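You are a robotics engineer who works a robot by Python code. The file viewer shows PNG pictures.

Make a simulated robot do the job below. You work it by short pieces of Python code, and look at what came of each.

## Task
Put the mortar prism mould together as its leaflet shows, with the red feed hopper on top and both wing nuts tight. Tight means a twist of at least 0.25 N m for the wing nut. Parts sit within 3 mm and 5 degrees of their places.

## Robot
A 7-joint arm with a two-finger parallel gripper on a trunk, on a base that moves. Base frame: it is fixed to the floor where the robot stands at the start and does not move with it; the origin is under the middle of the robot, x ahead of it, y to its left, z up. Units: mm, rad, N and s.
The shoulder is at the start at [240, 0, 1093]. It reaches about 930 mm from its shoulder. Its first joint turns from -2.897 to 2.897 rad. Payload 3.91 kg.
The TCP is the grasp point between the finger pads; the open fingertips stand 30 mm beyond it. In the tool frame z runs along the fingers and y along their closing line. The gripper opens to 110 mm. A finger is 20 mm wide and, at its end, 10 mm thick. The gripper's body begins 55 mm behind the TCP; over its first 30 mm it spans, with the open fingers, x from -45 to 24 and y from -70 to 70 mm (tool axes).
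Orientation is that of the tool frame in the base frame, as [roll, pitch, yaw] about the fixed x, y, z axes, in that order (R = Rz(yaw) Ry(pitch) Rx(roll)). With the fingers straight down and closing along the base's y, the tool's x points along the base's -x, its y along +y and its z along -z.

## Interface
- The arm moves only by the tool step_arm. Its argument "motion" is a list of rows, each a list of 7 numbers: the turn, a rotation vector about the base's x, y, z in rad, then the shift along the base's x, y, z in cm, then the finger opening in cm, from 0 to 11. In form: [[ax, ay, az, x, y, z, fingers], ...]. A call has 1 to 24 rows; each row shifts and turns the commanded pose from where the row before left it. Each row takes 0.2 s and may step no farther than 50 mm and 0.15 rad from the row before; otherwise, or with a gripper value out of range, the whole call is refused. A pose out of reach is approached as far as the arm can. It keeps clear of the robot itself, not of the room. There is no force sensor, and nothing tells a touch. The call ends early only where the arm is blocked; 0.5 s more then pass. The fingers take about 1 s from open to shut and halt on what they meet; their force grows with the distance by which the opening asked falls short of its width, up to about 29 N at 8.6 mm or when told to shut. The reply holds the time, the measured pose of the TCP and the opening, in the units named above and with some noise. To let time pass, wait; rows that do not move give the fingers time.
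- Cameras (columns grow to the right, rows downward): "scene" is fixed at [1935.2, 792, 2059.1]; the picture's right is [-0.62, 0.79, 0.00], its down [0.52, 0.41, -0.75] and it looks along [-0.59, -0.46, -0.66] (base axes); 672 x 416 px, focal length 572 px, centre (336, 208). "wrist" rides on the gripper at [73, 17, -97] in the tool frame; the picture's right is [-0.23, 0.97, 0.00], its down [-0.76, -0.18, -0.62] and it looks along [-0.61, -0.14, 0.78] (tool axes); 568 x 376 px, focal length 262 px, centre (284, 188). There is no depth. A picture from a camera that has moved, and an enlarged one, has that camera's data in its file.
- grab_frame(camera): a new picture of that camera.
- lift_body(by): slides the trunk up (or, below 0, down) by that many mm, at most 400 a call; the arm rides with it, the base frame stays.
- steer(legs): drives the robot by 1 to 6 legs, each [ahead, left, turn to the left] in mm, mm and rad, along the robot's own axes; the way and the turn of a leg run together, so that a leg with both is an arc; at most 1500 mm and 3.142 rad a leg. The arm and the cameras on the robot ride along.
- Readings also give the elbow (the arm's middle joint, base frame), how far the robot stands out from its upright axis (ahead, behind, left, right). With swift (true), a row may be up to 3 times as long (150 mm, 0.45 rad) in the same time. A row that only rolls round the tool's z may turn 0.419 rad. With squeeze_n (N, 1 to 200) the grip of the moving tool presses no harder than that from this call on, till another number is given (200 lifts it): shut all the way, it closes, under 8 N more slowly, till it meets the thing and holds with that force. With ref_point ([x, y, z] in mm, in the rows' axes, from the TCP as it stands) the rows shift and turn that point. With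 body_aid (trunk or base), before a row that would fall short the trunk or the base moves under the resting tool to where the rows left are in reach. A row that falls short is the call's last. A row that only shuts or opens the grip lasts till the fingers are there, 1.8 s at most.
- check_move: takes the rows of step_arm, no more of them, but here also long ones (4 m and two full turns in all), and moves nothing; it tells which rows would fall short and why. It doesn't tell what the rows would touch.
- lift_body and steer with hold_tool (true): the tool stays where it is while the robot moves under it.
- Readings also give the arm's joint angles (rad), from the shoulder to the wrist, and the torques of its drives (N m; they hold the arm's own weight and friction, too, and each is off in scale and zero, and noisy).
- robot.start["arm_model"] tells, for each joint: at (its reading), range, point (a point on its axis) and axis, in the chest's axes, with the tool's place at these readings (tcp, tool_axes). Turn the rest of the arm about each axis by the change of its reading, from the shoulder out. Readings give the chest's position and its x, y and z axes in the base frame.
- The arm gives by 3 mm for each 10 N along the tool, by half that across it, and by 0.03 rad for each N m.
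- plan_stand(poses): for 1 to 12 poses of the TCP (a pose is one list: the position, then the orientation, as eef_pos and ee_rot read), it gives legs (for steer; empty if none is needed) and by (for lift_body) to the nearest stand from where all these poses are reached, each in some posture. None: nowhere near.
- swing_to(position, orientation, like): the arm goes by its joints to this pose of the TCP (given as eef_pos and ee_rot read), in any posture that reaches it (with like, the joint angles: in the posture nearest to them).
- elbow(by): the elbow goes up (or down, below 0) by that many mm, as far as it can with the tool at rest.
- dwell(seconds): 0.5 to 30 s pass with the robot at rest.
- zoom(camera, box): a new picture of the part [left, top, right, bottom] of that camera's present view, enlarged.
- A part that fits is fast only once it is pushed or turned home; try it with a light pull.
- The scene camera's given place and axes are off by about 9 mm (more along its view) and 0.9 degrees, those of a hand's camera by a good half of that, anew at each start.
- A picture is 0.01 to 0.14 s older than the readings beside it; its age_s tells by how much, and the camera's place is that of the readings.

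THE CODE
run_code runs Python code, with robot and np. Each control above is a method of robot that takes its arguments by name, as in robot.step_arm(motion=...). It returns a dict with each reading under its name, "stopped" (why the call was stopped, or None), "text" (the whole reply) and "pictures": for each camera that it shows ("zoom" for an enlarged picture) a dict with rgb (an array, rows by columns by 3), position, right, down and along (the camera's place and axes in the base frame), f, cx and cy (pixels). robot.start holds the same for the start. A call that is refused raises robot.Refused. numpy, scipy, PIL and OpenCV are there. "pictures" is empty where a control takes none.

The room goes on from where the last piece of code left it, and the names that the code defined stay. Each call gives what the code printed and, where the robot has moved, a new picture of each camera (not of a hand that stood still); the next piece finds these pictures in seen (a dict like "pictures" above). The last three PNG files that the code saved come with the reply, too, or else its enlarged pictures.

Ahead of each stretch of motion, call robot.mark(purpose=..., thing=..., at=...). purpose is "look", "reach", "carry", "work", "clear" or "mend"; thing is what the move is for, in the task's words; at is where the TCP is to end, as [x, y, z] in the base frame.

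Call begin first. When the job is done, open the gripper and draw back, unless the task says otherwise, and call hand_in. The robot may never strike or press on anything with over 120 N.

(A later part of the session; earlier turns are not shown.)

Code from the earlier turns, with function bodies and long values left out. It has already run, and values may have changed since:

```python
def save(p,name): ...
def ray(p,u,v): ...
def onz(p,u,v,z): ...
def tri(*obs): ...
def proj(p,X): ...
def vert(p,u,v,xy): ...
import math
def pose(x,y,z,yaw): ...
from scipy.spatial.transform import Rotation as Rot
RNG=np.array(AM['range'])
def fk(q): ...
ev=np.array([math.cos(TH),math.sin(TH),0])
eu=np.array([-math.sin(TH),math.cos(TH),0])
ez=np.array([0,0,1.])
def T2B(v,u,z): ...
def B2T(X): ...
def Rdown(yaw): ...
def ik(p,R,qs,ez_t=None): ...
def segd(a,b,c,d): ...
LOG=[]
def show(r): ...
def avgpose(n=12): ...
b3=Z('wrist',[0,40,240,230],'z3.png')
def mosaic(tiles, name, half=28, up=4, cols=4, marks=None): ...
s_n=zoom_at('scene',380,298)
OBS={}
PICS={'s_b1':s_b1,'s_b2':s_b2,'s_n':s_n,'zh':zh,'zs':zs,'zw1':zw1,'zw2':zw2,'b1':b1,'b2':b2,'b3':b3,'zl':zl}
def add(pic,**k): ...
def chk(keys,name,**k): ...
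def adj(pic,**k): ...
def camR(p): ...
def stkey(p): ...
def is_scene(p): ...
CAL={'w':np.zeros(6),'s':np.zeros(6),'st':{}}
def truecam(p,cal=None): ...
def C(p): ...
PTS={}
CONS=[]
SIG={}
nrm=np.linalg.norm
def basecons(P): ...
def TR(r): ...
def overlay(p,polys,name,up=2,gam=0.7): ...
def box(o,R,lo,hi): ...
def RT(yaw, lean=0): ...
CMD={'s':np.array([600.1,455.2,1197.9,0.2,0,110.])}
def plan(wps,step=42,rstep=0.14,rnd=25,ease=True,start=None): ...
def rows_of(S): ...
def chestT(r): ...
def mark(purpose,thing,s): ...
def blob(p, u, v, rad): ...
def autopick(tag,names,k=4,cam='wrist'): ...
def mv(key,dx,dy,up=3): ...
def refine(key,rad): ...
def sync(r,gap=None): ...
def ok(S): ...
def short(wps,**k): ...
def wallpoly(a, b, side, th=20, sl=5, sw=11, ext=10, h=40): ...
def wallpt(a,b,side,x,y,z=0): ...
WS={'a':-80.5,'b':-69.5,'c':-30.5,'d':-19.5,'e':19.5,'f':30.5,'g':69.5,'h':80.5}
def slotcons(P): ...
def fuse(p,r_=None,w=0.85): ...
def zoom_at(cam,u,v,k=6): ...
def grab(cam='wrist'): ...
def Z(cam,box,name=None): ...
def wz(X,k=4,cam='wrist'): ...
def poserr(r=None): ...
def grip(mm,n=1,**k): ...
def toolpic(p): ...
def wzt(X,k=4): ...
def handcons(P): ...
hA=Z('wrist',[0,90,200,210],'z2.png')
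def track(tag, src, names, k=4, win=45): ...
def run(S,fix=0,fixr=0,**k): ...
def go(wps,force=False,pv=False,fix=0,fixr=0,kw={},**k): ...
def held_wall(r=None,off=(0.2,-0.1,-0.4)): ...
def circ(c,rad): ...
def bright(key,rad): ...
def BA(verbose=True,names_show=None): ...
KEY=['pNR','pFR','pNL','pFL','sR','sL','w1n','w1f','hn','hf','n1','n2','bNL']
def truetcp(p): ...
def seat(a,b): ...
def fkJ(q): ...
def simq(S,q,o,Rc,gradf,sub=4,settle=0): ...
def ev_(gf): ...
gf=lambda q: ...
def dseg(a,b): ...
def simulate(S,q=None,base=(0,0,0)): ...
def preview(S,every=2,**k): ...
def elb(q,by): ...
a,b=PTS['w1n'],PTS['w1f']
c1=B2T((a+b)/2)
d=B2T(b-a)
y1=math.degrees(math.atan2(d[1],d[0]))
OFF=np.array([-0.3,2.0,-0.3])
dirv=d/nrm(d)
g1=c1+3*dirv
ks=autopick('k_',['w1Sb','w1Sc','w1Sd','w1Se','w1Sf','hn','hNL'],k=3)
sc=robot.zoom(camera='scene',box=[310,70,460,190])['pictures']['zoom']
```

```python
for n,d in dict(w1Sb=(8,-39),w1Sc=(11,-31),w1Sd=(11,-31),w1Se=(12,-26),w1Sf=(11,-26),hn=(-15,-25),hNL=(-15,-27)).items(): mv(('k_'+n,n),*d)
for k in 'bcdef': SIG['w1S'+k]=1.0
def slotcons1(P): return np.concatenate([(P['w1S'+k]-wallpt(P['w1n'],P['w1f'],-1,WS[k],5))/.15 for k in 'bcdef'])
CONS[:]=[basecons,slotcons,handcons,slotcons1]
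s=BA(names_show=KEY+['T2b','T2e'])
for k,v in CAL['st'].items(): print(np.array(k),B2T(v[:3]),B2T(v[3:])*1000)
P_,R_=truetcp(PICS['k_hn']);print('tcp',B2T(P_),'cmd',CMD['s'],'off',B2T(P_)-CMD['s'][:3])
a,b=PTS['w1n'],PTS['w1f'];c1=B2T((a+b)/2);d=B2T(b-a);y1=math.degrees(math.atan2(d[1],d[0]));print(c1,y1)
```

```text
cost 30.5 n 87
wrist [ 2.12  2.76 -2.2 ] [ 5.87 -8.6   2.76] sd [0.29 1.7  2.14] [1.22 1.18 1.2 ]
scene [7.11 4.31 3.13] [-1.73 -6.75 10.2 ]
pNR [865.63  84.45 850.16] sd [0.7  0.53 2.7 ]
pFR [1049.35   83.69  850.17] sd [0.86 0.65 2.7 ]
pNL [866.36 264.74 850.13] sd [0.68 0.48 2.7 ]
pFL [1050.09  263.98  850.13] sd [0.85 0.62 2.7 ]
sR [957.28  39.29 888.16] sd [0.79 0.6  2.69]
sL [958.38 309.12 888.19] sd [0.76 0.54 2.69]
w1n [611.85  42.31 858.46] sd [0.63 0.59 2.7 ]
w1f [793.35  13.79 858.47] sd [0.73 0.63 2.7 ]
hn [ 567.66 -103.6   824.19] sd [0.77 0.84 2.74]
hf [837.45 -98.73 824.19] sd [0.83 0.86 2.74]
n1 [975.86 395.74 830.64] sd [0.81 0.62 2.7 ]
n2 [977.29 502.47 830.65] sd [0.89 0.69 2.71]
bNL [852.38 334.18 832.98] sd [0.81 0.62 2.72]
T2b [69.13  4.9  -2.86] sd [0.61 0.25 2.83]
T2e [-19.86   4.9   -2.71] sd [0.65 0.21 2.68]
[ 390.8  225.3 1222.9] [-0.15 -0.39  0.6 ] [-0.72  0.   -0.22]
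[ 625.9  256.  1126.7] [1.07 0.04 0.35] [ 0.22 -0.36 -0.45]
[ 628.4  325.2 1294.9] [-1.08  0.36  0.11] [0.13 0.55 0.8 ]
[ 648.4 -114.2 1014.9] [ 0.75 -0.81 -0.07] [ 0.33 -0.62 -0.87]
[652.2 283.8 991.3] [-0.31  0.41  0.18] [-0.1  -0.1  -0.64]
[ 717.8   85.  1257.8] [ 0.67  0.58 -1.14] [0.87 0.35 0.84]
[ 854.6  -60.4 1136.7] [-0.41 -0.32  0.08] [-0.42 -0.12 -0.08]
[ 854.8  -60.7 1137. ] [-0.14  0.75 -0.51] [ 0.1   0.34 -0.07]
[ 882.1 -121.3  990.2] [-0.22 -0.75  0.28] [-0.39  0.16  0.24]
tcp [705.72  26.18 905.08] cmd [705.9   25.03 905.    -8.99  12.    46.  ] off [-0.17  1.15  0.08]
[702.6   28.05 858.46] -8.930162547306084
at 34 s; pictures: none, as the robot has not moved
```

```python
r=go([(705.8,26.0,858,-8.9,12,38)],step=20,pv=True)
r=grip(0)
m1=Z('wrist',[190,0,380,250]);overlay(m1,wallpoly(PTS['w1n'],PTS['w1f'],-1),'z1.png',up=2,gam=.6)
if 18<r['finger_gap']<22:
    mark('carry','second end wall',(961,264,873))
    r=go([(706,26,915),(800,60,945,-5),(930,225,945,-0.25),(961.2,262.8,925),(961.2,262.8,897)],pv=True,rnd=20)
```

```text
0 [706.  25. 896.  -9.  12.  45.] [-0.38  1.83  1.93  2.03  1.26  1.18  1.81] elb [ 716.  347. 1245.] leaf 147 104 154
2 [706.  26. 864.  -9.  12.  39.] [-0.35  1.78  1.99  2.01  1.32  1.14  1.8 ] elb [ 721.  342. 1227.] leaf 133 89 154
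4 [706.  26. 858.  -9.  12.  38.] [-0.35  1.77  2.    2.    1.33  1.13  1.8 ] elb [ 722.  341. 1223.] leaf 130 86 154
min clearance up/fore/hand [130, 86, 154] end q [-0.35  1.77  2.    2.    1.33  1.13  1.8 ] elb [ 722.  341. 1223.]
t 35.4 stop None tcp [ 691.6 -148.7  858.1] T [706.8  29.1 858.1] yawT -8.91 zaxT [-0.2   0.04 -0.98] gap 42.8
   q [-0.354, 1.775, 2.004, 2.007, 1.333, 1.136, 1.798] elbowT [ 719.  342. 1226.] chest [ 277.  245. 1165.] tq [-0.11, 15.48, -7.77, 0.4, -0.06, 0.18, 0.06]
   err [1.  3.1 0.1] rot err mrad [ 4.1 -3.1 -1.2] rows 4
t 36.0 stop None tcp [ 690.2 -150.1  858.2] T [705.8  27.4 858.2] yawT -9.03 zaxT [-0.2   0.03 -0.98] gap 20.1
   q [-0.356, 1.775, 2.002, 2.007, 1.333, 1.134, 1.799] elbowT [ 721.  344. 1227.] chest [ 277.  245. 1165.] tq [-1.23, 15.54, -7.2, 0.37, 0.1, 0.78, 0.02]
0 [706.  26. 880.  -9.  12.   0.] [-0.37  1.8   1.96  2.02  1.29  1.16  1.8 ] elb [ 718.  345. 1235.] leaf 139 96 153
2 [755.  44. 931.  -7.  12.   0.] [-0.44  1.85  1.86  1.92  1.19  1.27  1.92] elb [ 707.  367. 1253.] leaf 155 136 132
4 [820.  86. 945.  -4.  12.   0.] [-0.5   1.84  1.85  1.76  1.16  1.36  2.09] elb [ 699.  388. 1249.] leaf 154 159 111
6 [870. 149. 945.  -2.  12.   0.] [-0.58  1.82  1.86  1.63  1.16  1.4   2.25] elb [ 689.  414. 1243.] leaf 151 156 111
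8 [920. 212. 944.  -1.  12.   0.] [-0.62  1.79  1.88  1.44  1.16  1.46  2.43] elb [ 685.  426. 1232.] leaf 143 148 151
10 [959. 260. 913.  -0.  12.   0.] [-0.6   1.7   1.9   1.24  1.22  1.48  2.58] elb [ 691.  424. 1200.] leaf 115 120 169
12 [961. 263. 897.  -0.  12.   0.] [-0.6   1.66  1.89  1.22  1.26  1.48  2.59] elb [ 692.  424. 1186.] leaf 102 107 163
min clearance up/fore/hand [102, 96, 104] end q [-0.6   1.66  1.89  1.22  1.26  1.48  2.59] elb [ 692.  424. 1186.]
t 38.9 stop None tcp [994.1  15.5 895.7] T [958.6 263.8 895.7] yawT -0.38 zaxT [-0.2   0.01 -0.98] gap 20.1
   q [-0.592, 1.705, 1.955, 1.239, 1.204, 1.438, 2.597] elbowT [ 697.  417. 1200.] chest [ 278.  246. 1163.] tq [-0.61, 27.75, -11.36, -2.03, -0.19, 0.73, 0.02]
   err [-2.6  1.  -1.3] rot err mrad [ 9.4 -2.5 -4.2] rows 12
at 39 s; pictures: scene, wrist, z1.png
```

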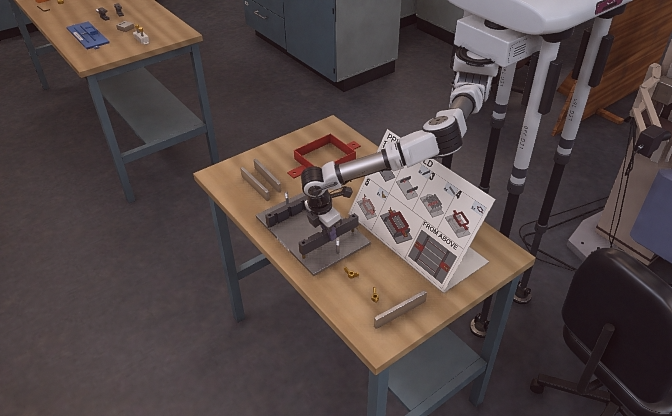

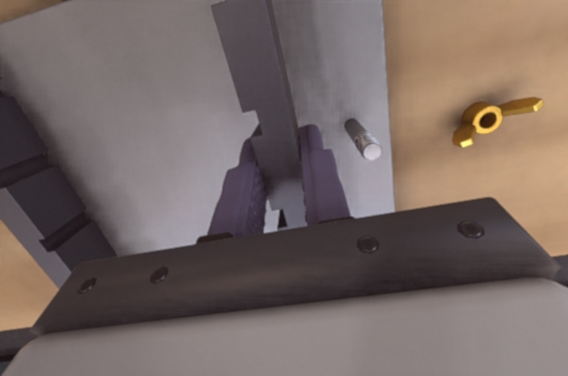

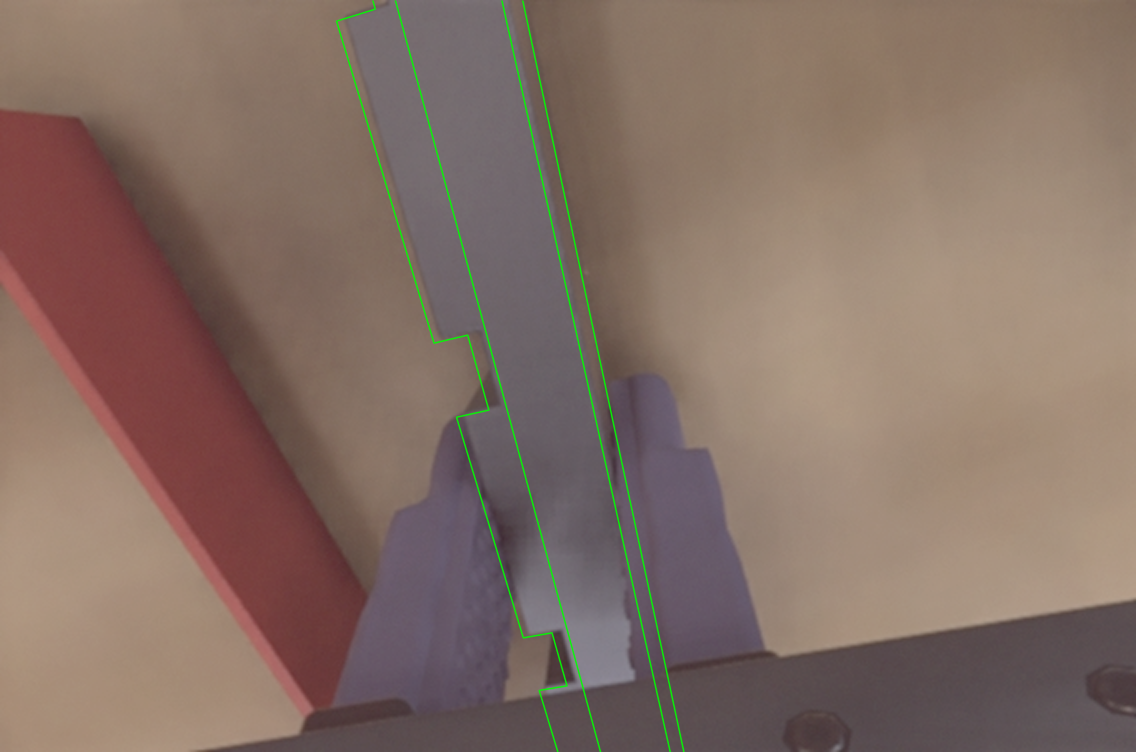

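```python
Pg,Rg=T2B(705.6,27.0,858),RT(-8.93,12)
P_,R_=TR(LOG[-1])
def carry(X): return P_+R_@Rg.T@(X-Pg)
PTS['m1n'],PTS['m1f']=carry(PTS['w1n']),carry(PTS['w1f'])
for k in 'bcde': PTS['m1S'+k]=carry(PTS['w1S'+k])
ks=autopick('m_',['m1Sb','m1Sc','m1Sd','m1Se','sL','n1'],k=3)+autopick('ms_',['m1n','m1f'],k=6,cam='scene')
chk(ks,'z1.png',half=40,up=3,cols=4)
p=zoom_at('scene',328,240);overlay(p,wallpoly(PTS['m1n'],PTS['m1f'],-1)+[circ(PTS[k],3) for k in('pNL','pFL')],'z2.png',gam=.6)
```

```text
at 39 s; pictures: z1.png, z2.png
```

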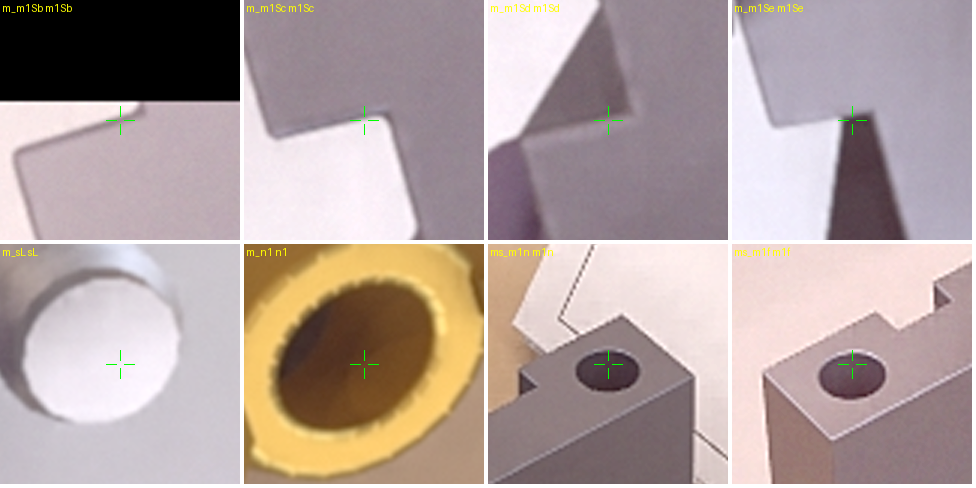

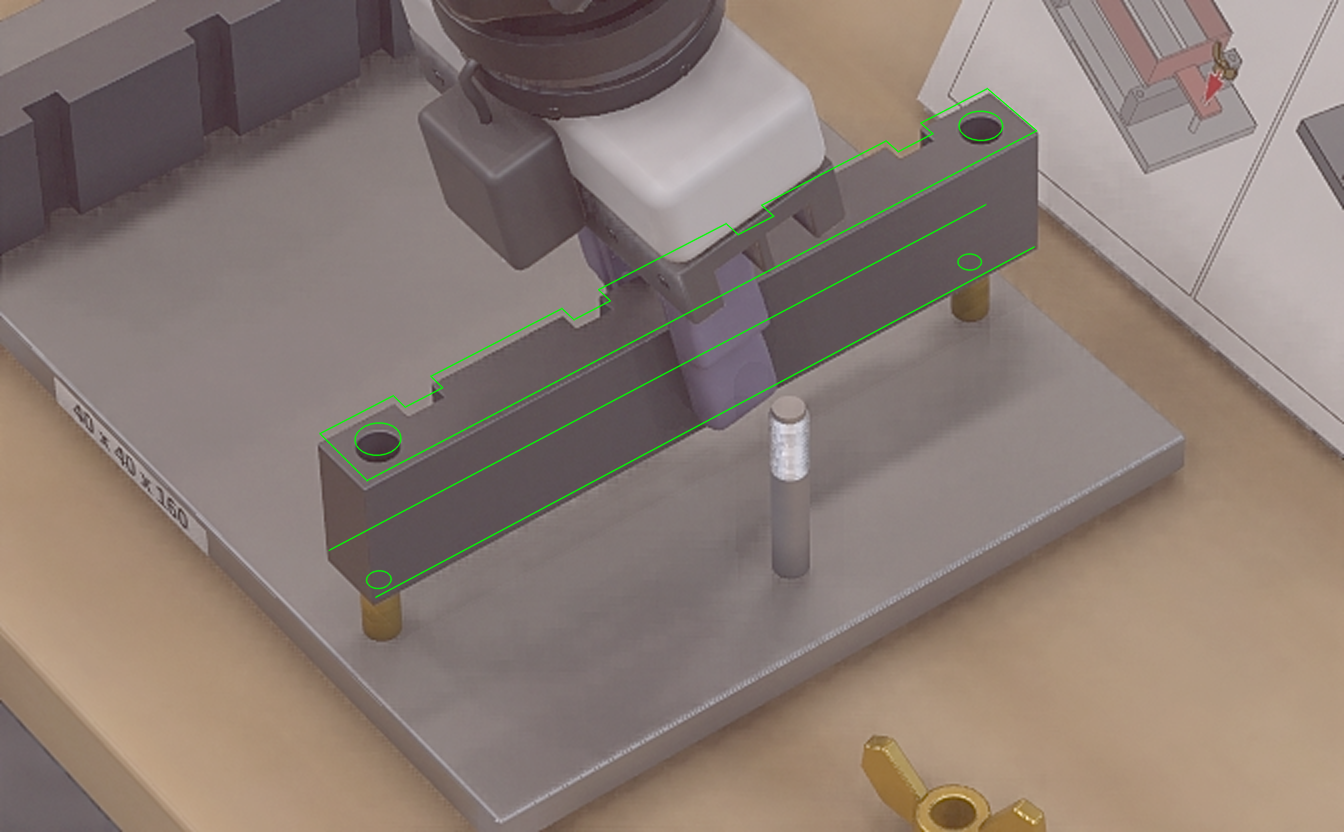

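```python
for n,d in dict(m1Sb=(25,-9),m1Sc=(24,-8),m1Sd=(25,-5),m1Se=(21,-8),sL=(-19,-13),n1=(-7,-9)).items(): mv(('m_'+n,n),*d)
mv(('ms_m1n','m1n'),-1,7);mv(('ms_m1f','m1f'),0,11)
for k in 'bcde': SIG['m1S'+k]=1.0
def slotconsm(P): return np.r_[np.concatenate([(P['m1S'+k]-wallpt(P['m1n'],P['m1f'],-1,WS[k],5))/.15 for k in 'bcde']),(nrm(P['m1n']-P['m1f'])-nrm(P['w1n']-P['w1f']))/.1]
CONS[:]=[basecons,slotcons,handcons,slotcons1,slotconsm]
s=BA(names_show=KEY+['m1n','m1f'])
P_,R_=truetcp(PICS['m_sL']);print('tcp',B2T(P_),'cmd',CMD['s'],'off',B2T(P_)-CMD['s'][:3])
ex=(PTS['m1f']-PTS['m1n'])/nrm(PTS['m1f']-PTS['m1n']);dn=np.cross(R_[:,1],ex);dn*=-np.sign(dn[2]);print(B2T(dn))
for a,b in (('m1n','pNL'),('m1f','pFL')): print(B2T(PTS[a]+40*dn-PTS[b]))
```

```text
cost 36.2 n 95
wrist [ 2.14  3.32 -2.88] [ 6.28 -8.81  2.79] sd [0.29 1.56 2.  ] [1.19 1.13 1.17]
scene [7.8  3.54 3.43] [-1.71 -7.05 10.56]
pNR [865.35  84.33 851.05] sd [0.67 0.5  2.49]
pFR [1048.98   83.52  851.06] sd [0.81 0.6  2.49]
pNL [866.13 264.58 851.02] sd [0.65 0.44 2.49]
pFL [1049.77  263.76  851.02] sd [0.79 0.56 2.49]
sR [956.95  39.21 889.1 ] sd [0.75 0.55 2.48]
sL [958.12 308.83 889.13] sd [0.72 0.48 2.48]
w1n [611.75  42.32 859.36] sd [0.6  0.58 2.48]
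w1f [793.16  13.79 859.37] sd [0.69 0.61 2.48]
hn [ 567.55 -103.54  825.13] sd [0.74 0.82 2.53]
hf [837.15 -98.74 825.13] sd [0.78 0.84 2.53]
n1 [975.65 395.58 831.56] sd [0.76 0.55 2.48]
n2 [977.03 502.28 831.57] sd [0.84 0.63 2.49]
bNL [852.17 334.06 833.88] sd [0.78 0.59 2.5 ]
m1n [864.39 266.81 896.89] sd [0.66 0.48 2.5 ]
m1f [1048.01  265.38  896.79] sd [0.8  0.65 2.52]
tcp [959.56 264.45 895.75] cmd [961.2  262.8  897.    -0.25  12.     0.  ] off [-1.64  1.65 -1.25]
[-0.    0.01 -1.  ]
[-1.76  2.58  5.88]
[-1.78  1.96  5.77]
at 39 s; pictures: none, as the robot has not moved
```

```python
mark('work','second end wall',(961,262,873))
r=go([(962.9,260.6,893.5,-0.1),(962.9,260.6,883)],step=4.6,rnd=0,ease=False)
if abs(poserr()[0][2]+1)<2.5:
    r=go([(962.9,260.8,872)],step=5,rnd=0,ease=False)
p=zoom_at('scene',328,240)
overlay(p,wallpoly(*seat('pNL','pFL'),-1),'z1.png',gam=.6)
```

```text
t 40.2 stop None tcp [998.8  13.4 882.2] T [963.6 263.  882.2] yawT -0.15 zaxT [-0.21  0.01 -0.98] gap 20.1
   q [-0.572, 1.679, 1.967, 1.206, 1.211, 1.435, 2.602] elbowT [ 695.  416. 1192.] chest [ 278.  246. 1163.] tq [-0.52, 27.76, -12.28, -2.32, -0.28, -0.03, 0.03]
   err [ 0.7  2.4 -0.8] rot err mrad [13.3  3.5 -3.7] rows 4
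t 41.0 stop None tcp [997.3  14.1 873.7] T [962.  263.3 873.7] yawT -0.21 zaxT [-0.21  0.01 -0.98] gap 20.1
   q [-0.574, 1.667, 1.97, 1.204, 1.222, 1.419, 2.604] elbowT [ 697.  415. 1185.] chest [ 278.  246. 1164.] tq [0.48, 25.84, -10.91, -2.27, 0.04, -0.5, -0.01]
   err [-0.9  2.5  1.7] rot err mrad [ 7.4 -0.5 -3.4] rows 3
at 41 s; pictures: scene, wrist, z1.png
```

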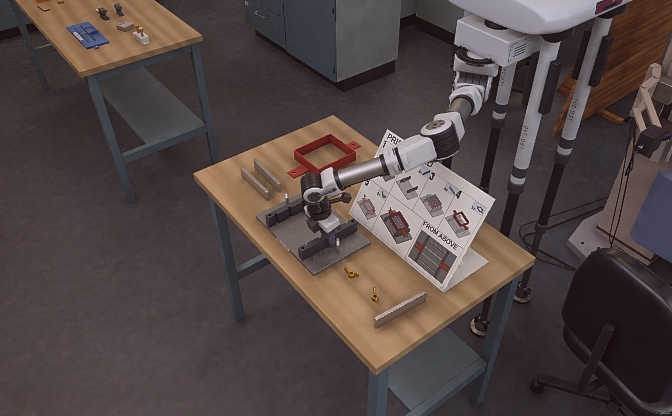

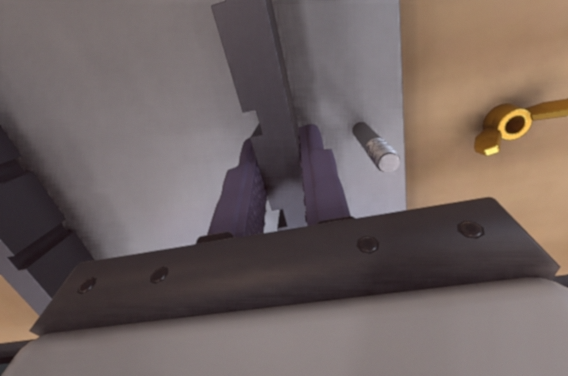

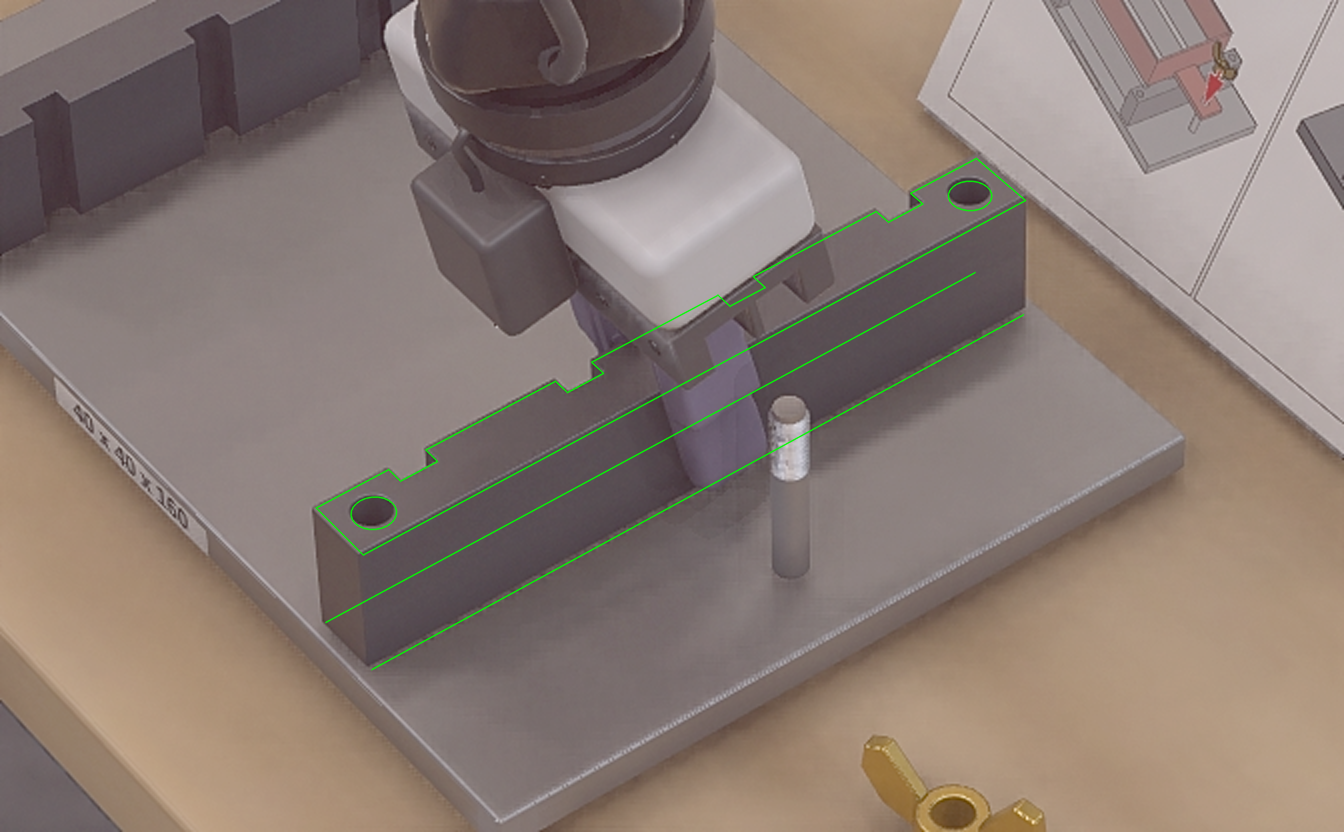

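```python
def platepoly(c,ang,L=169,T=10,H=40,ch=1.5,cl=5):
    ex=ev*math.cos(math.radians(ang))+eu*math.sin(math.radians(ang));ey=np.cross(ez,ex)
    pts=[(-L/2,-T/2+ch),(-L/2+cl,-T/2),(L/2-cl,-T/2),(L/2,-T/2+ch),(L/2,T/2-ch),(L/2-cl,T/2),(-L/2+cl,T/2),(-L/2,T/2-ch),(-L/2,-T/2+ch)]
    top=np.array([T2B(*c)+ex*x+ey*y for x,y in pts])
    return [top,top-H*ez]+[np.array([top[i],top[i]-H*ez]) for i in (0,3,4,7)]
ZT=PTS['w1n'][2]
def ends(p,e1,e2):
    a,b=[B2T(onz(C(p),*e,ZT)) for e in (e1,e2)];d=b-a;print((a+b)/2,nrm(d),math.degrees(math.atan2(d[1],d[0])));return (a+b)/2,math.degrees(math.atan2(d[1],d[0]))
sAB=zoom_at('scene',263,178)
PL={}
PL['R']=ends(s_n,(612,168),(308,330))
PL['B']=ends(hA,(28,195),(381,127))
PL['A']=ends(hA,(157,297),(475,228))
PL['H']=ends(b3,(147,31),(277,213))
overlay(s_n,platepoly(*PL['R']),'z1.png');overlay(sAB,platepoly(*PL['A'])+platepoly(*PL['B']),'z2.png');overlay(hA,platepoly(*PL['A'])+platepoly(*PL['B']),'z3.png')
c=PL['R'][0]
S=plan([(963,261,935,0,12,31),(962,420,985,90,0,40),(c[0],c[1],960,174,0,40),(c[0],c[1],860)]);q=preview(S,2)
```

```text
[957.29 583.81 859.36] 167.5584142677383 -5.159412364226763
[ 926.33 -127.79  859.36] 168.32773595880343 87.05793449745126
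[ 983.56 -115.8   859.36] 169.11662033182662 89.62793260182966
[622.38 141.8  859.36] 166.8790536863404 2.8307351058122734
0 [963. 261. 894.   0.  12.  11.] [-0.58  1.68  1.94  1.21  1.21  1.45  2.6 ] elb [ 695.  419. 1192.] leaf 108 114 163
2 [963. 281. 941.  11.  11.  32.] [-0.65  1.75  1.88  1.26  1.17  1.47  2.43] elb [ 680.  439. 1218.] leaf 131 135 186
4 [963. 308. 950.  26.   8.  34.] [-0.72  1.78  1.89  1.29  1.15  1.42  2.21] elb [ 664.  459. 1228.] leaf 143 142 190
6 [963. 335. 958.  42.   6.  35.] [-0.79  1.81  1.9   1.33  1.14  1.37  1.98] elb [ 649.  474. 1239.] leaf 157 149 194
8 [962. 362. 967.  57.   4.  37.] [-0.83  1.85  1.91  1.34  1.14  1.33  1.75] elb [ 636.  485. 1251.] leaf 170 157 198
10 [962. 389. 975.  72.   2.  38.] [-0.87  1.87  1.92  1.35  1.15  1.31  1.52] elb [ 625.  493. 1259.] leaf 180 163 203
12 [962. 416. 983.  88.   0.  40.] [-0.9   1.88  1.92  1.33  1.17  1.32  1.29] elb [ 618.  499. 1262.] leaf 186 166 206
14 [961. 445. 981. 103.   0.  40.] [-0.92  1.87  1.92  1.29  1.18  1.33  1.08] elb [ 612.  506. 1258.] leaf 184 161 205
16 [960. 475. 977. 118.   0.  40.] [-0.94  1.85  1.93  1.24  1.18  1.34  0.88] elb [ 608.  512. 1252.] leaf 180 155 202
18 [960. 506. 972. 134.   0.  40.] [-0.96  1.84  1.96  1.18  1.17  1.33  0.68] elb [ 605.  516. 1248.] leaf 177 150 199
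20 [959. 536. 967. 149.   0.  40.] [-0.96  1.83  1.98  1.11  1.14  1.33  0.49] elb [ 604.  518. 1243.] leaf 173 146 196
22 [958. 566. 962. 165.   0.  40.] [-0.96  1.81  2.02  1.03  1.12  1.34  0.31] elb [ 606.  519. 1236.] leaf 166 140 192
24 [957. 584. 908. 174.   0.  40.] [-0.94  1.73  2.06  0.95  1.14  1.28  0.2 ] elb [ 613.  519. 1204.] leaf 133 104 165
26 [957. 584. 860. 174.   0.  40.] [-0.92  1.64  2.07  0.91  1.19  1.23  0.21] elb [ 619.  517. 1173.] leaf 103 73 145
27 [957. 584. 860. 174.   0.  40.] [-0.92  1.64  2.07  0.91  1.2   1.23  0.2 ] elb [ 618.  517. 1172.] leaf 103 72 145
min clearance up/fore/hand [103, 72, 145] end q [-0.92  1.64  2.07  0.91  1.2   1.23  0.2 ] elb [ 618.  517. 1172.]
at 41 s; pictures: z1.png, z2.png, z3.png
```

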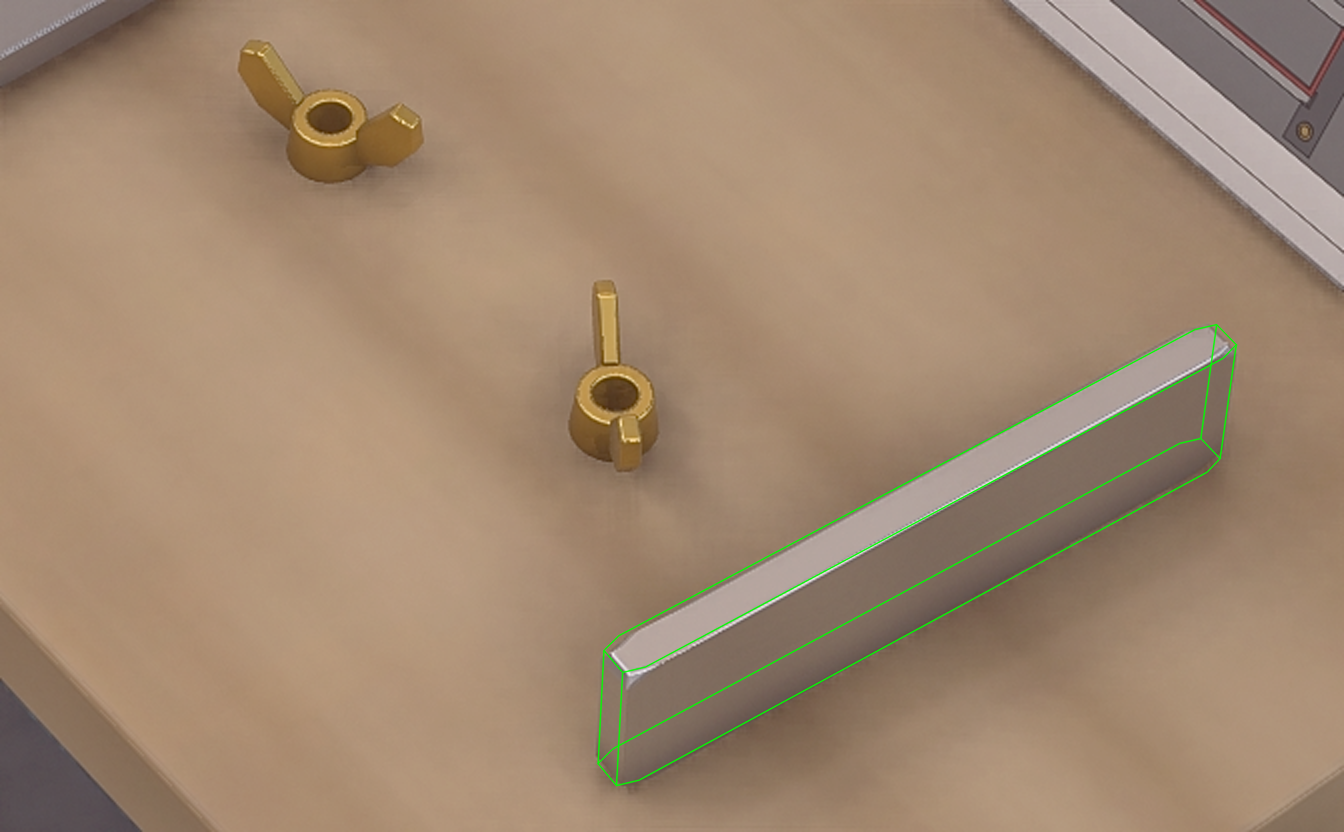

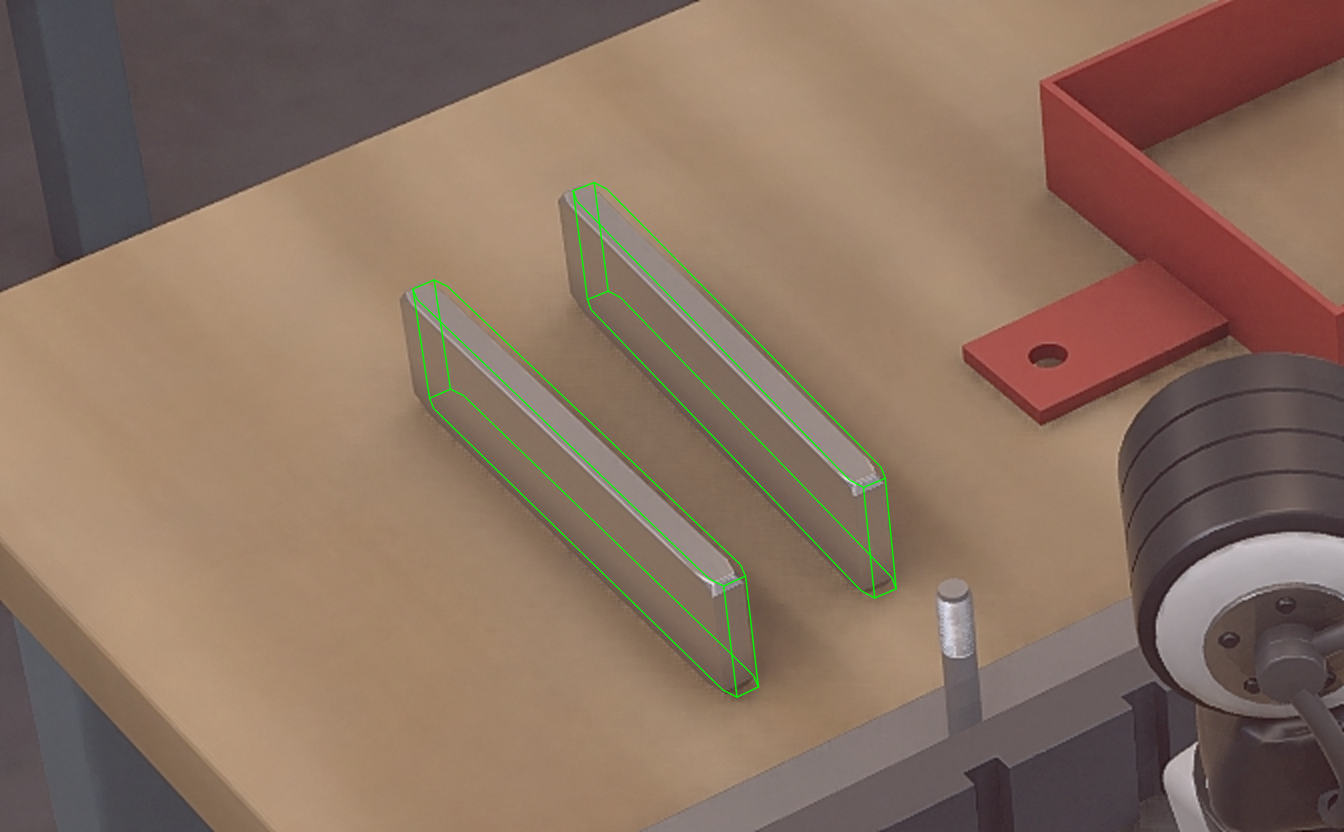

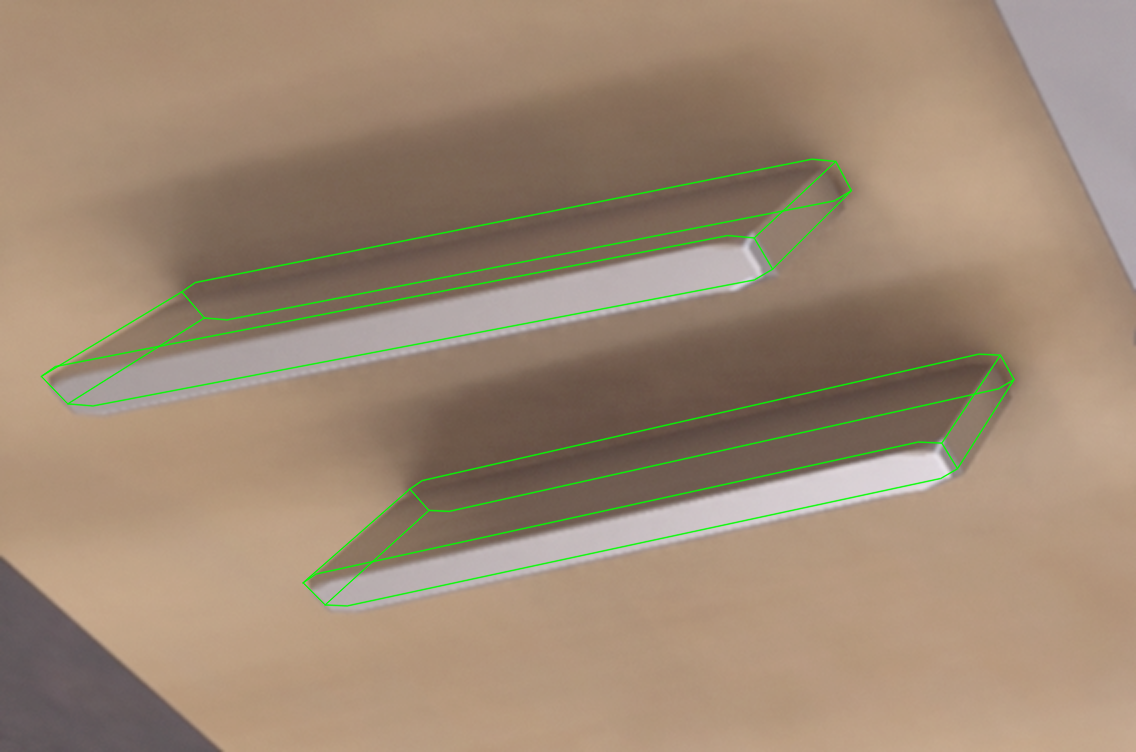

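```python
c=PL['R'][0]
for lean in (0,8,14,20,26):
    S=plan([(963,261,935,0,12,31),(962,420,985,90,lean,40),(c[0],c[1],960,175,lean,40),(c[0],c[1],905)]);print('lean',lean);q=preview(S,0)
    S1=plan([(c[0],c[1],866)],start=S[-1],step=20);q1=preview(S1,0,q=q)
    for sv in (882.5,1032.5):
        S2=plan([(c[0],c[1],950),(960,380,960,130),(sv,200,950,90),(sv,174,925),(sv,174,881)],start=S1[-1]);preview(S2,0,q=q1)
```

```text
lean 0
min clearance up/fore/hand [108, 102, 163] end q [-0.94  1.72  2.06  0.95  1.15  1.27  0.18] elb [ 613.  519. 1201.]
min clearance up/fore/hand [107, 76, 146] end q [-0.93  1.65  2.06  0.92  1.19  1.24  0.18] elb [ 618.  518. 1176.]
min clearance up/fore/hand [119, 89, 87] end q [-0.66  1.74  1.93  1.75  1.45  1.19  0.55] elb [ 678.  443. 1214.]
min clearance up/fore/hand [90, 89, 155] end q [-0.36  1.63  1.93  1.01  1.33  1.3   0.97] elb [ 726.  345. 1173.]
lean 8
min clearance up/fore/hand [108, 103, 163] end q [-1.03  1.76  2.07  1.11  1.14  1.09  0.14] elb [ 587.  538. 1215.]
min clearance up/fore/hand [131, 75, 146] end q [-1.02  1.69  2.07  1.08  1.19  1.06  0.14] elb [ 591.  538. 1189.]
min clearance up/fore/hand [129, 89, 87] end q [-0.73  1.74  1.92  1.76  1.38  1.08  0.63] elb [ 665.  462. 1212.]
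min clearance up/fore/hand [84, 89, 155] end q [-0.42  1.61  1.89  1.03  1.25  1.25  1.03] elb [ 720.  364. 1167.]
lean 14
min clearance up/fore/hand [108, 101, 163] end q [-1.09  1.78  2.08  1.2   1.13  0.95  0.12] elb [ 569.  549. 1223.]
min clearance up/fore/hand [147, 71, 146] end q [-1.08  1.7   2.08  1.18  1.2   0.92  0.12] elb [ 573.  550. 1195.]
min clearance up/fore/hand [125, 85, 87] end q [-0.77  1.72  1.92  1.76  1.31  1.01  0.71] elb [ 655.  475. 1207.]
min clearance up/fore/hand [78, 85, 155] end q [-0.46  1.58  1.86  1.03  1.19  1.21  1.09] elb [ 715.  377. 1159.]
lean 20
min clearance up/fore/hand [108, 95, 163] end q [-1.14  1.8   2.09  1.29  1.14  0.81  0.11] elb [ 552.  558. 1229.]
min clearance up/fore/hand [162, 65, 146] end q [-1.13  1.72  2.08  1.26  1.21  0.79  0.1 ] elb [ 556.  560. 1199.]
min clearance up/fore/hand [114, 79, 87] end q [-0.82  1.68  1.9   1.76  1.26  0.96  0.79] elb [ 645.  489. 1194.]
min clearance up/fore/hand [70, 79, 155] end q [-0.49  1.55  1.82  1.03  1.13  1.19  1.15] elb [ 710.  389. 1150.]
lean 26
min clearance up/fore/hand [108, 87, 163] end q [-1.19  1.81  2.1   1.36  1.14  0.67  0.1 ] elb [ 537.  565. 1233.]
min clearance up/fore/hand [174, 55, 145] end q [-1.18  1.72  2.1   1.33  1.23  0.66  0.08] elb [ 540.  568. 1201.]
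min clearance up/fore/hand [100, 69, 87] end q [-0.87  1.63  1.88  1.75  1.2   0.93  0.87] elb [ 634.  502. 1176.]
min clearance up/fore/hand [59, 68, 155] end q [-0.52  1.52  1.78  1.02  1.07  1.17  1.21] elb [ 705.  399. 1138.]
at 41 s; pictures: none, as the robot has not moved
```

```python
mark('clear','second end wall',(963,262,935))
r=grip(31)
c=PL['R'][0]
mark('reach','partition plate',(c[0],c[1],866))
r=go([(963,261,935,0,12,31),(968,420,985,90,0,40),(976,c[1]-3,955,174.8,0,40)],pv=False,rstep=.146)
```

```text
t 42.0 stop None tcp [996.3  13.9 871.7] T [961.1 262.8 871.7] yawT -0.21 zaxT [-0.2   0.01 -0.98] gap 31.0
   q [-0.571, 1.663, 1.972, 1.203, 1.223, 1.415, 2.604] elbowT [ 698.  413. 1184.] chest [ 278.  247. 1164.] tq [-0.68, 21.59, -7.51, -0.95, 0.02, 0.34, 0.06]
t 47.3 stop None tcp [1090.3  321.1  954.4] T [975.2 583.8 954.4] yawT 174.79 zaxT [-0.   -0.01 -1.  ] gap 39.6
   q [-0.857, 1.794, 2.138, 0.829, 1.0, 1.333, 0.26] elbowT [ 634.  499. 1226.] chest [ 279.  247. 1166.] tq [-0.48, 24.74, -5.53, -2.86, 0.22, 0.02, 0.08]
   err [-0.8  3.  -0.6] rot err mrad [-8.6  0.8 -0.2] rows 24
at 47 s; pictures: scene, wrist
```

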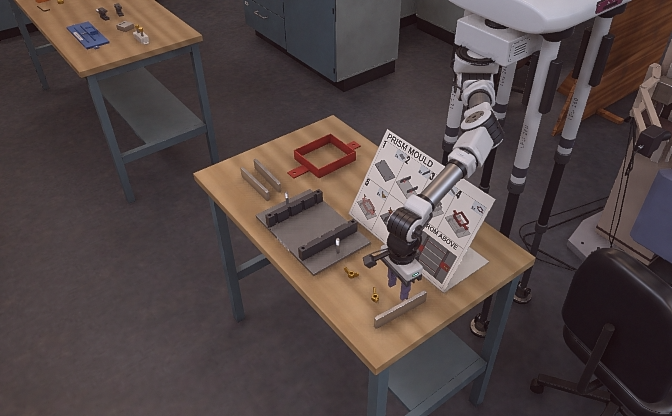

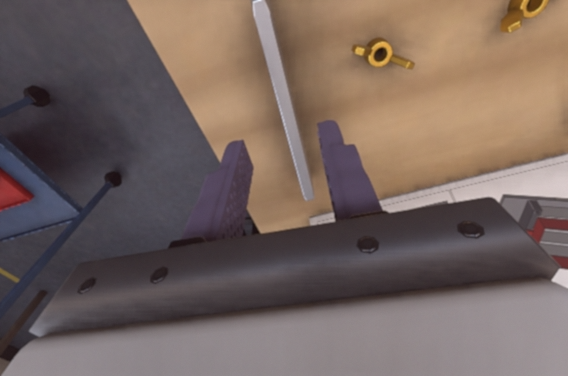

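```python
def pend(k):
    c,a=PL[k];ex=ev*math.cos(math.radians(a))+eu*math.sin(math.radians(a));return T2B(*c)-83*ex,T2B(*c)+83*ex
PTS['Rn'],PTS['Rf']=pend('R')
for n,p_ in dict(hNR_='pNR',hFR_='pFR',hNL_='pNL',hFL_='pFL').items(): PTS[n]=PTS[p_]+23*ez
ks=autopick('n_',['Rn','Rf','n1','n2'],k=4)+autopick('ns_',['Rn','Rf','hNR_','hFR_','hNL_','hFL_'],k=6,cam='scene')
chk(ks,'z1.png',half=40,up=3,cols=4)
nn=Z('wrist',[335,15,435,85],'z2.png')
sc=robot.zoom(camera='scene',box=[410,90,522,215])['pictures']['zoom'];overlay(sc,[np.array([T2B(667,176,1082),T2B(668,596,1082)]),np.array(LOG[-1]['elbow'])],'z3.png')
```

```text
at 47 s; pictures: z1.png, z2.png, z3.png
```

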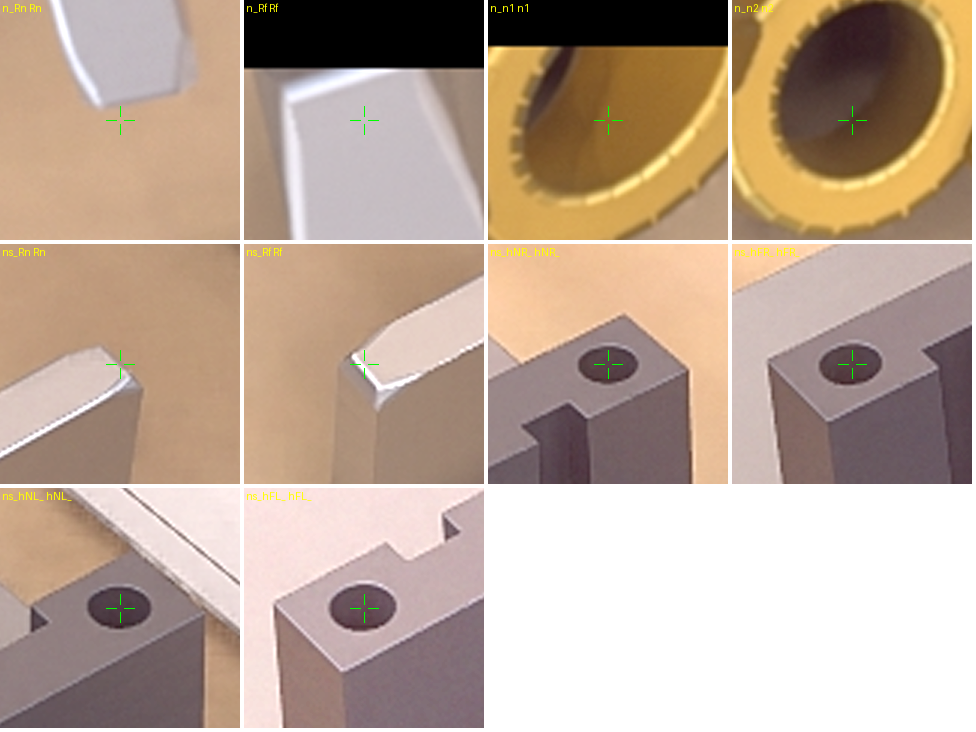

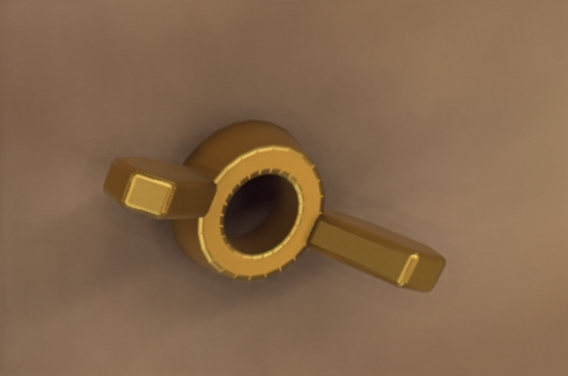

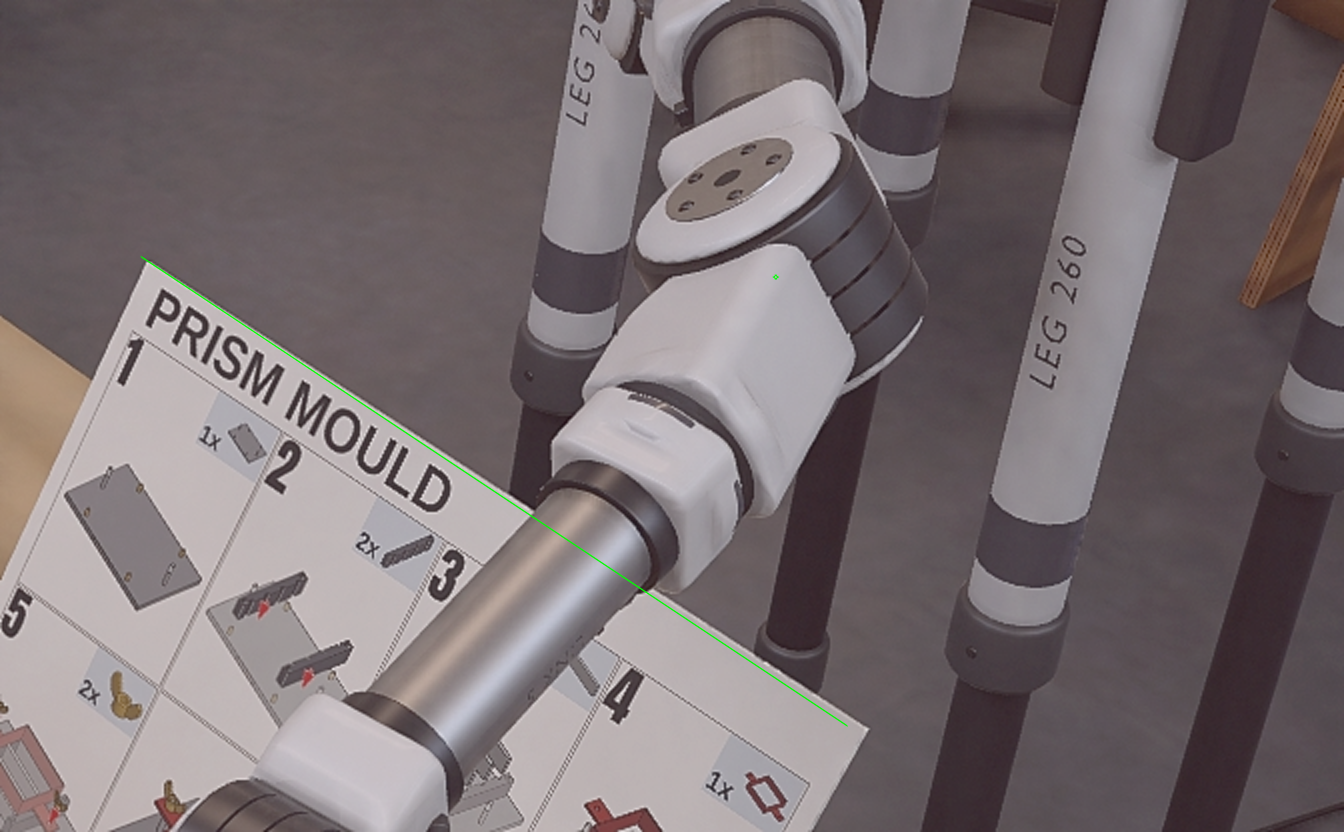

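```python
del OBS[('n_n1','n1')]
mv(('n_Rn','Rn'),18,-20);mv(('n_Rf','Rf'),-11,-27);mv(('n_n2','n2'),9,-30)
mv(('ns_Rn','Rn'),-5,0);mv(('ns_Rf','Rf'),4,6)
for n in ('hNR_','hFR_','hNL_','hFL_'): refine(('ns_'+n,n),9.5)
SIG['Rn']=SIG['Rf']=1.0
def holecons(P):
    e=[]
    for n,p_ in dict(hNR_='pNR',hFR_='pFR',hNL_='pNL',hFL_='pFL').items(): e+=list((P[n]-P[p_])[:2]/.5)+[(P[n][2]-P['bNL'][2]-40)/.25]
    return np.r_[e,(P['Rn'][2]-P['w1n'][2])/.2,(P['Rf'][2]-P['w1n'][2])/.2]
CONS[:]=[basecons,slotcons,handcons,slotcons1,slotconsm,holecons]
s=BA(names_show=KEY+['Rn','Rf','hNR_','hFR_','hNL_','hFL_'])
P_,R_=truetcp(PICS['n_n2']);print('tcp',B2T(P_),'cmd',CMD['s'],'off',B2T(P_)-CMD['s'][:3])
d=B2T(PTS['Rf']-PTS['Rn']);print(B2T(PTS['Rf']+PTS['Rn'])/2,nrm(d),math.degrees(math.atan2(d[1],d[0])))
```

```text
('ns_hNR_', 'hNR_') [-1.52 -1.5 ] [15.54 22.88]
('ns_hFR_', 'hFR_') [-0.46  0.28] [13.42 20.93]
('ns_hNL_', 'hNL_') [-0.24 -0.04] [13.88 21.21]
('ns_hFL_', 'hFL_') [-0.43 -0.04] [15.48 22.18]
cost 40.7 n 104
wrist [ 2.13  3.49 -2.69] [ 6.02 -9.14  3.48] sd [0.27 1.53 1.98] [1.17 1.03 1.09]
scene [6.7  3.01 3.26] [-2.05 -6.6  11.18]
pNR [865.59  84.15 851.02] sd [0.51 0.46 2.47]
pFR [1049.26   83.22  851.05] sd [0.6  0.52 2.48]
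pNL [866.5  264.46 851.  ] sd [0.44 0.38 2.47]
pFL [1050.18  263.51  851.02] sd [0.53 0.47 2.48]
sR [957.16  38.98 889.09] sd [0.57 0.49 2.47]
sL [958.52 308.65 889.13] sd [0.46 0.41 2.46]
w1n [611.9   42.34 859.19] sd [0.54 0.57 2.47]
w1f [793.32  13.65 859.2 ] sd [0.58 0.58 2.47]
hn [ 567.6  -103.49  824.95] sd [0.69 0.81 2.51]
hf [837.25 -98.97 824.95] sd [0.68 0.8  2.51]
n1 [976.13 395.39 831.59] sd [0.48 0.46 2.47]
n2 [977.75 502.16 831.6 ] sd [0.51 0.49 2.47]
bNL [852.63 334.03 834.04] sd [0.61 0.54 2.48]
Rn [875.27 590.18 859.17] sd [0.65 0.55 2.48]
Rf [1040.44  577.08  859.17] sd [0.57 0.59 2.48]
hNR_ [865.74  83.28 874.2 ] sd [0.62 0.58 2.49]
hFR_ [1049.44   83.22  874.02] sd [0.67 0.61 2.49]
hNL_ [866.58 264.42 874.04] sd [0.53 0.47 2.48]
hFL_ [1050.28  263.4   874.06] sd [0.59 0.55 2.48]
tcp [974.86 584.35 954.82] cmd [976.   580.81 955.   174.8    0.    40.  ] off [-1.14  3.54 -0.18]
[957.85 583.63 859.17] 165.6805604856069 -4.536634408964442
at 47 s; pictures: none, as the robot has not moved
```

```python
k_=('ns_hNR_','hNR_');OBS[k_]=(OBS[k_][0]+1.3,OBS[k_][1]+1.4)
r=go([(958.7,580.9,900,175.45,0,30),(958.7,580.9,866)],step=28,rnd=12,pv=True)
r=grip(0)
GR=(LOG[-2],LOG[-1])
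p=zoom_at('scene',398,300);PL['R']=((957.85,583.63,859.2),-4.54)
o,R=TR(LOG[-1]);fing=lambda o,R,g:box(o,R,[-10,g/2,0],[10,g/2+10,30])+box(o,R,[-10,-g/2-10,0],[10,-g/2,30])
overlay(p,platepoly(*PL['R'])[:1]+fing(o,R,10),'z1.png')
oR=Z('wrist',[190,0,380,250]);overlay(oR,platepoly(*PL['R'])[:1],'z2.png')
```

```text
0 [972. 581. 942. 175.   0.  38.] [-0.88  1.78  2.11  0.88  1.05  1.31  0.22] elb [ 627.  503. 1222.] leaf 146 128 195
2 [960. 581. 895. 175.   0.  30.] [-0.92  1.72  2.1   0.94  1.12  1.25  0.18] elb [ 618.  515. 1199.] leaf 127 99 160
4 [959. 581. 866. 175.   0.  30.] [-0.92  1.66  2.08  0.92  1.17  1.23  0.17] elb [ 620.  516. 1178.] leaf 108 78 148
5 [959. 581. 866. 175.   0.  30.] [-0.92  1.65  2.07  0.92  1.18  1.23  0.17] elb [ 619.  516. 1177.] leaf 107 77 148
min clearance up/fore/hand [107, 77, 148] end q [-0.92  1.65  2.07  0.92  1.18  1.23  0.17] elb [ 619.  516. 1177.]
t 48.6 stop None tcp [1072.8  326.2  864.9] T [957.  584.3 864.9] yawT 175.59 zaxT [-0.   -0.01 -1.  ] gap 30.8
   q [-0.89, 1.691, 2.182, 0.901, 1.059, 1.192, 0.211] elbowT [ 625.  509. 1188.] chest [ 279.  247. 1166.] tq [-1.0, 24.57, -5.66, -2.62, 0.17, 0.03, 0.0]
   err [-1.7  3.4 -1.1] rot err mrad [-6.3  3.5  2.4] rows 5
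t 49.6 stop None tcp [1074.4  325.1  866.3] T [958.8 583.7 866.3] yawT 175.59 zaxT [-0.   -0.01 -1.  ] gap 9.9
   q [-0.892, 1.691, 2.182, 0.902, 1.059, 1.192, 0.209] elbowT [ 625.  511. 1189.] chest [ 279.  247. 1166.] tq [-0.52, 24.23, -5.74, -2.82, 0.12, 0.02, 0.04]
at 50 s; pictures: scene, wrist, z1.png, z2.png
```

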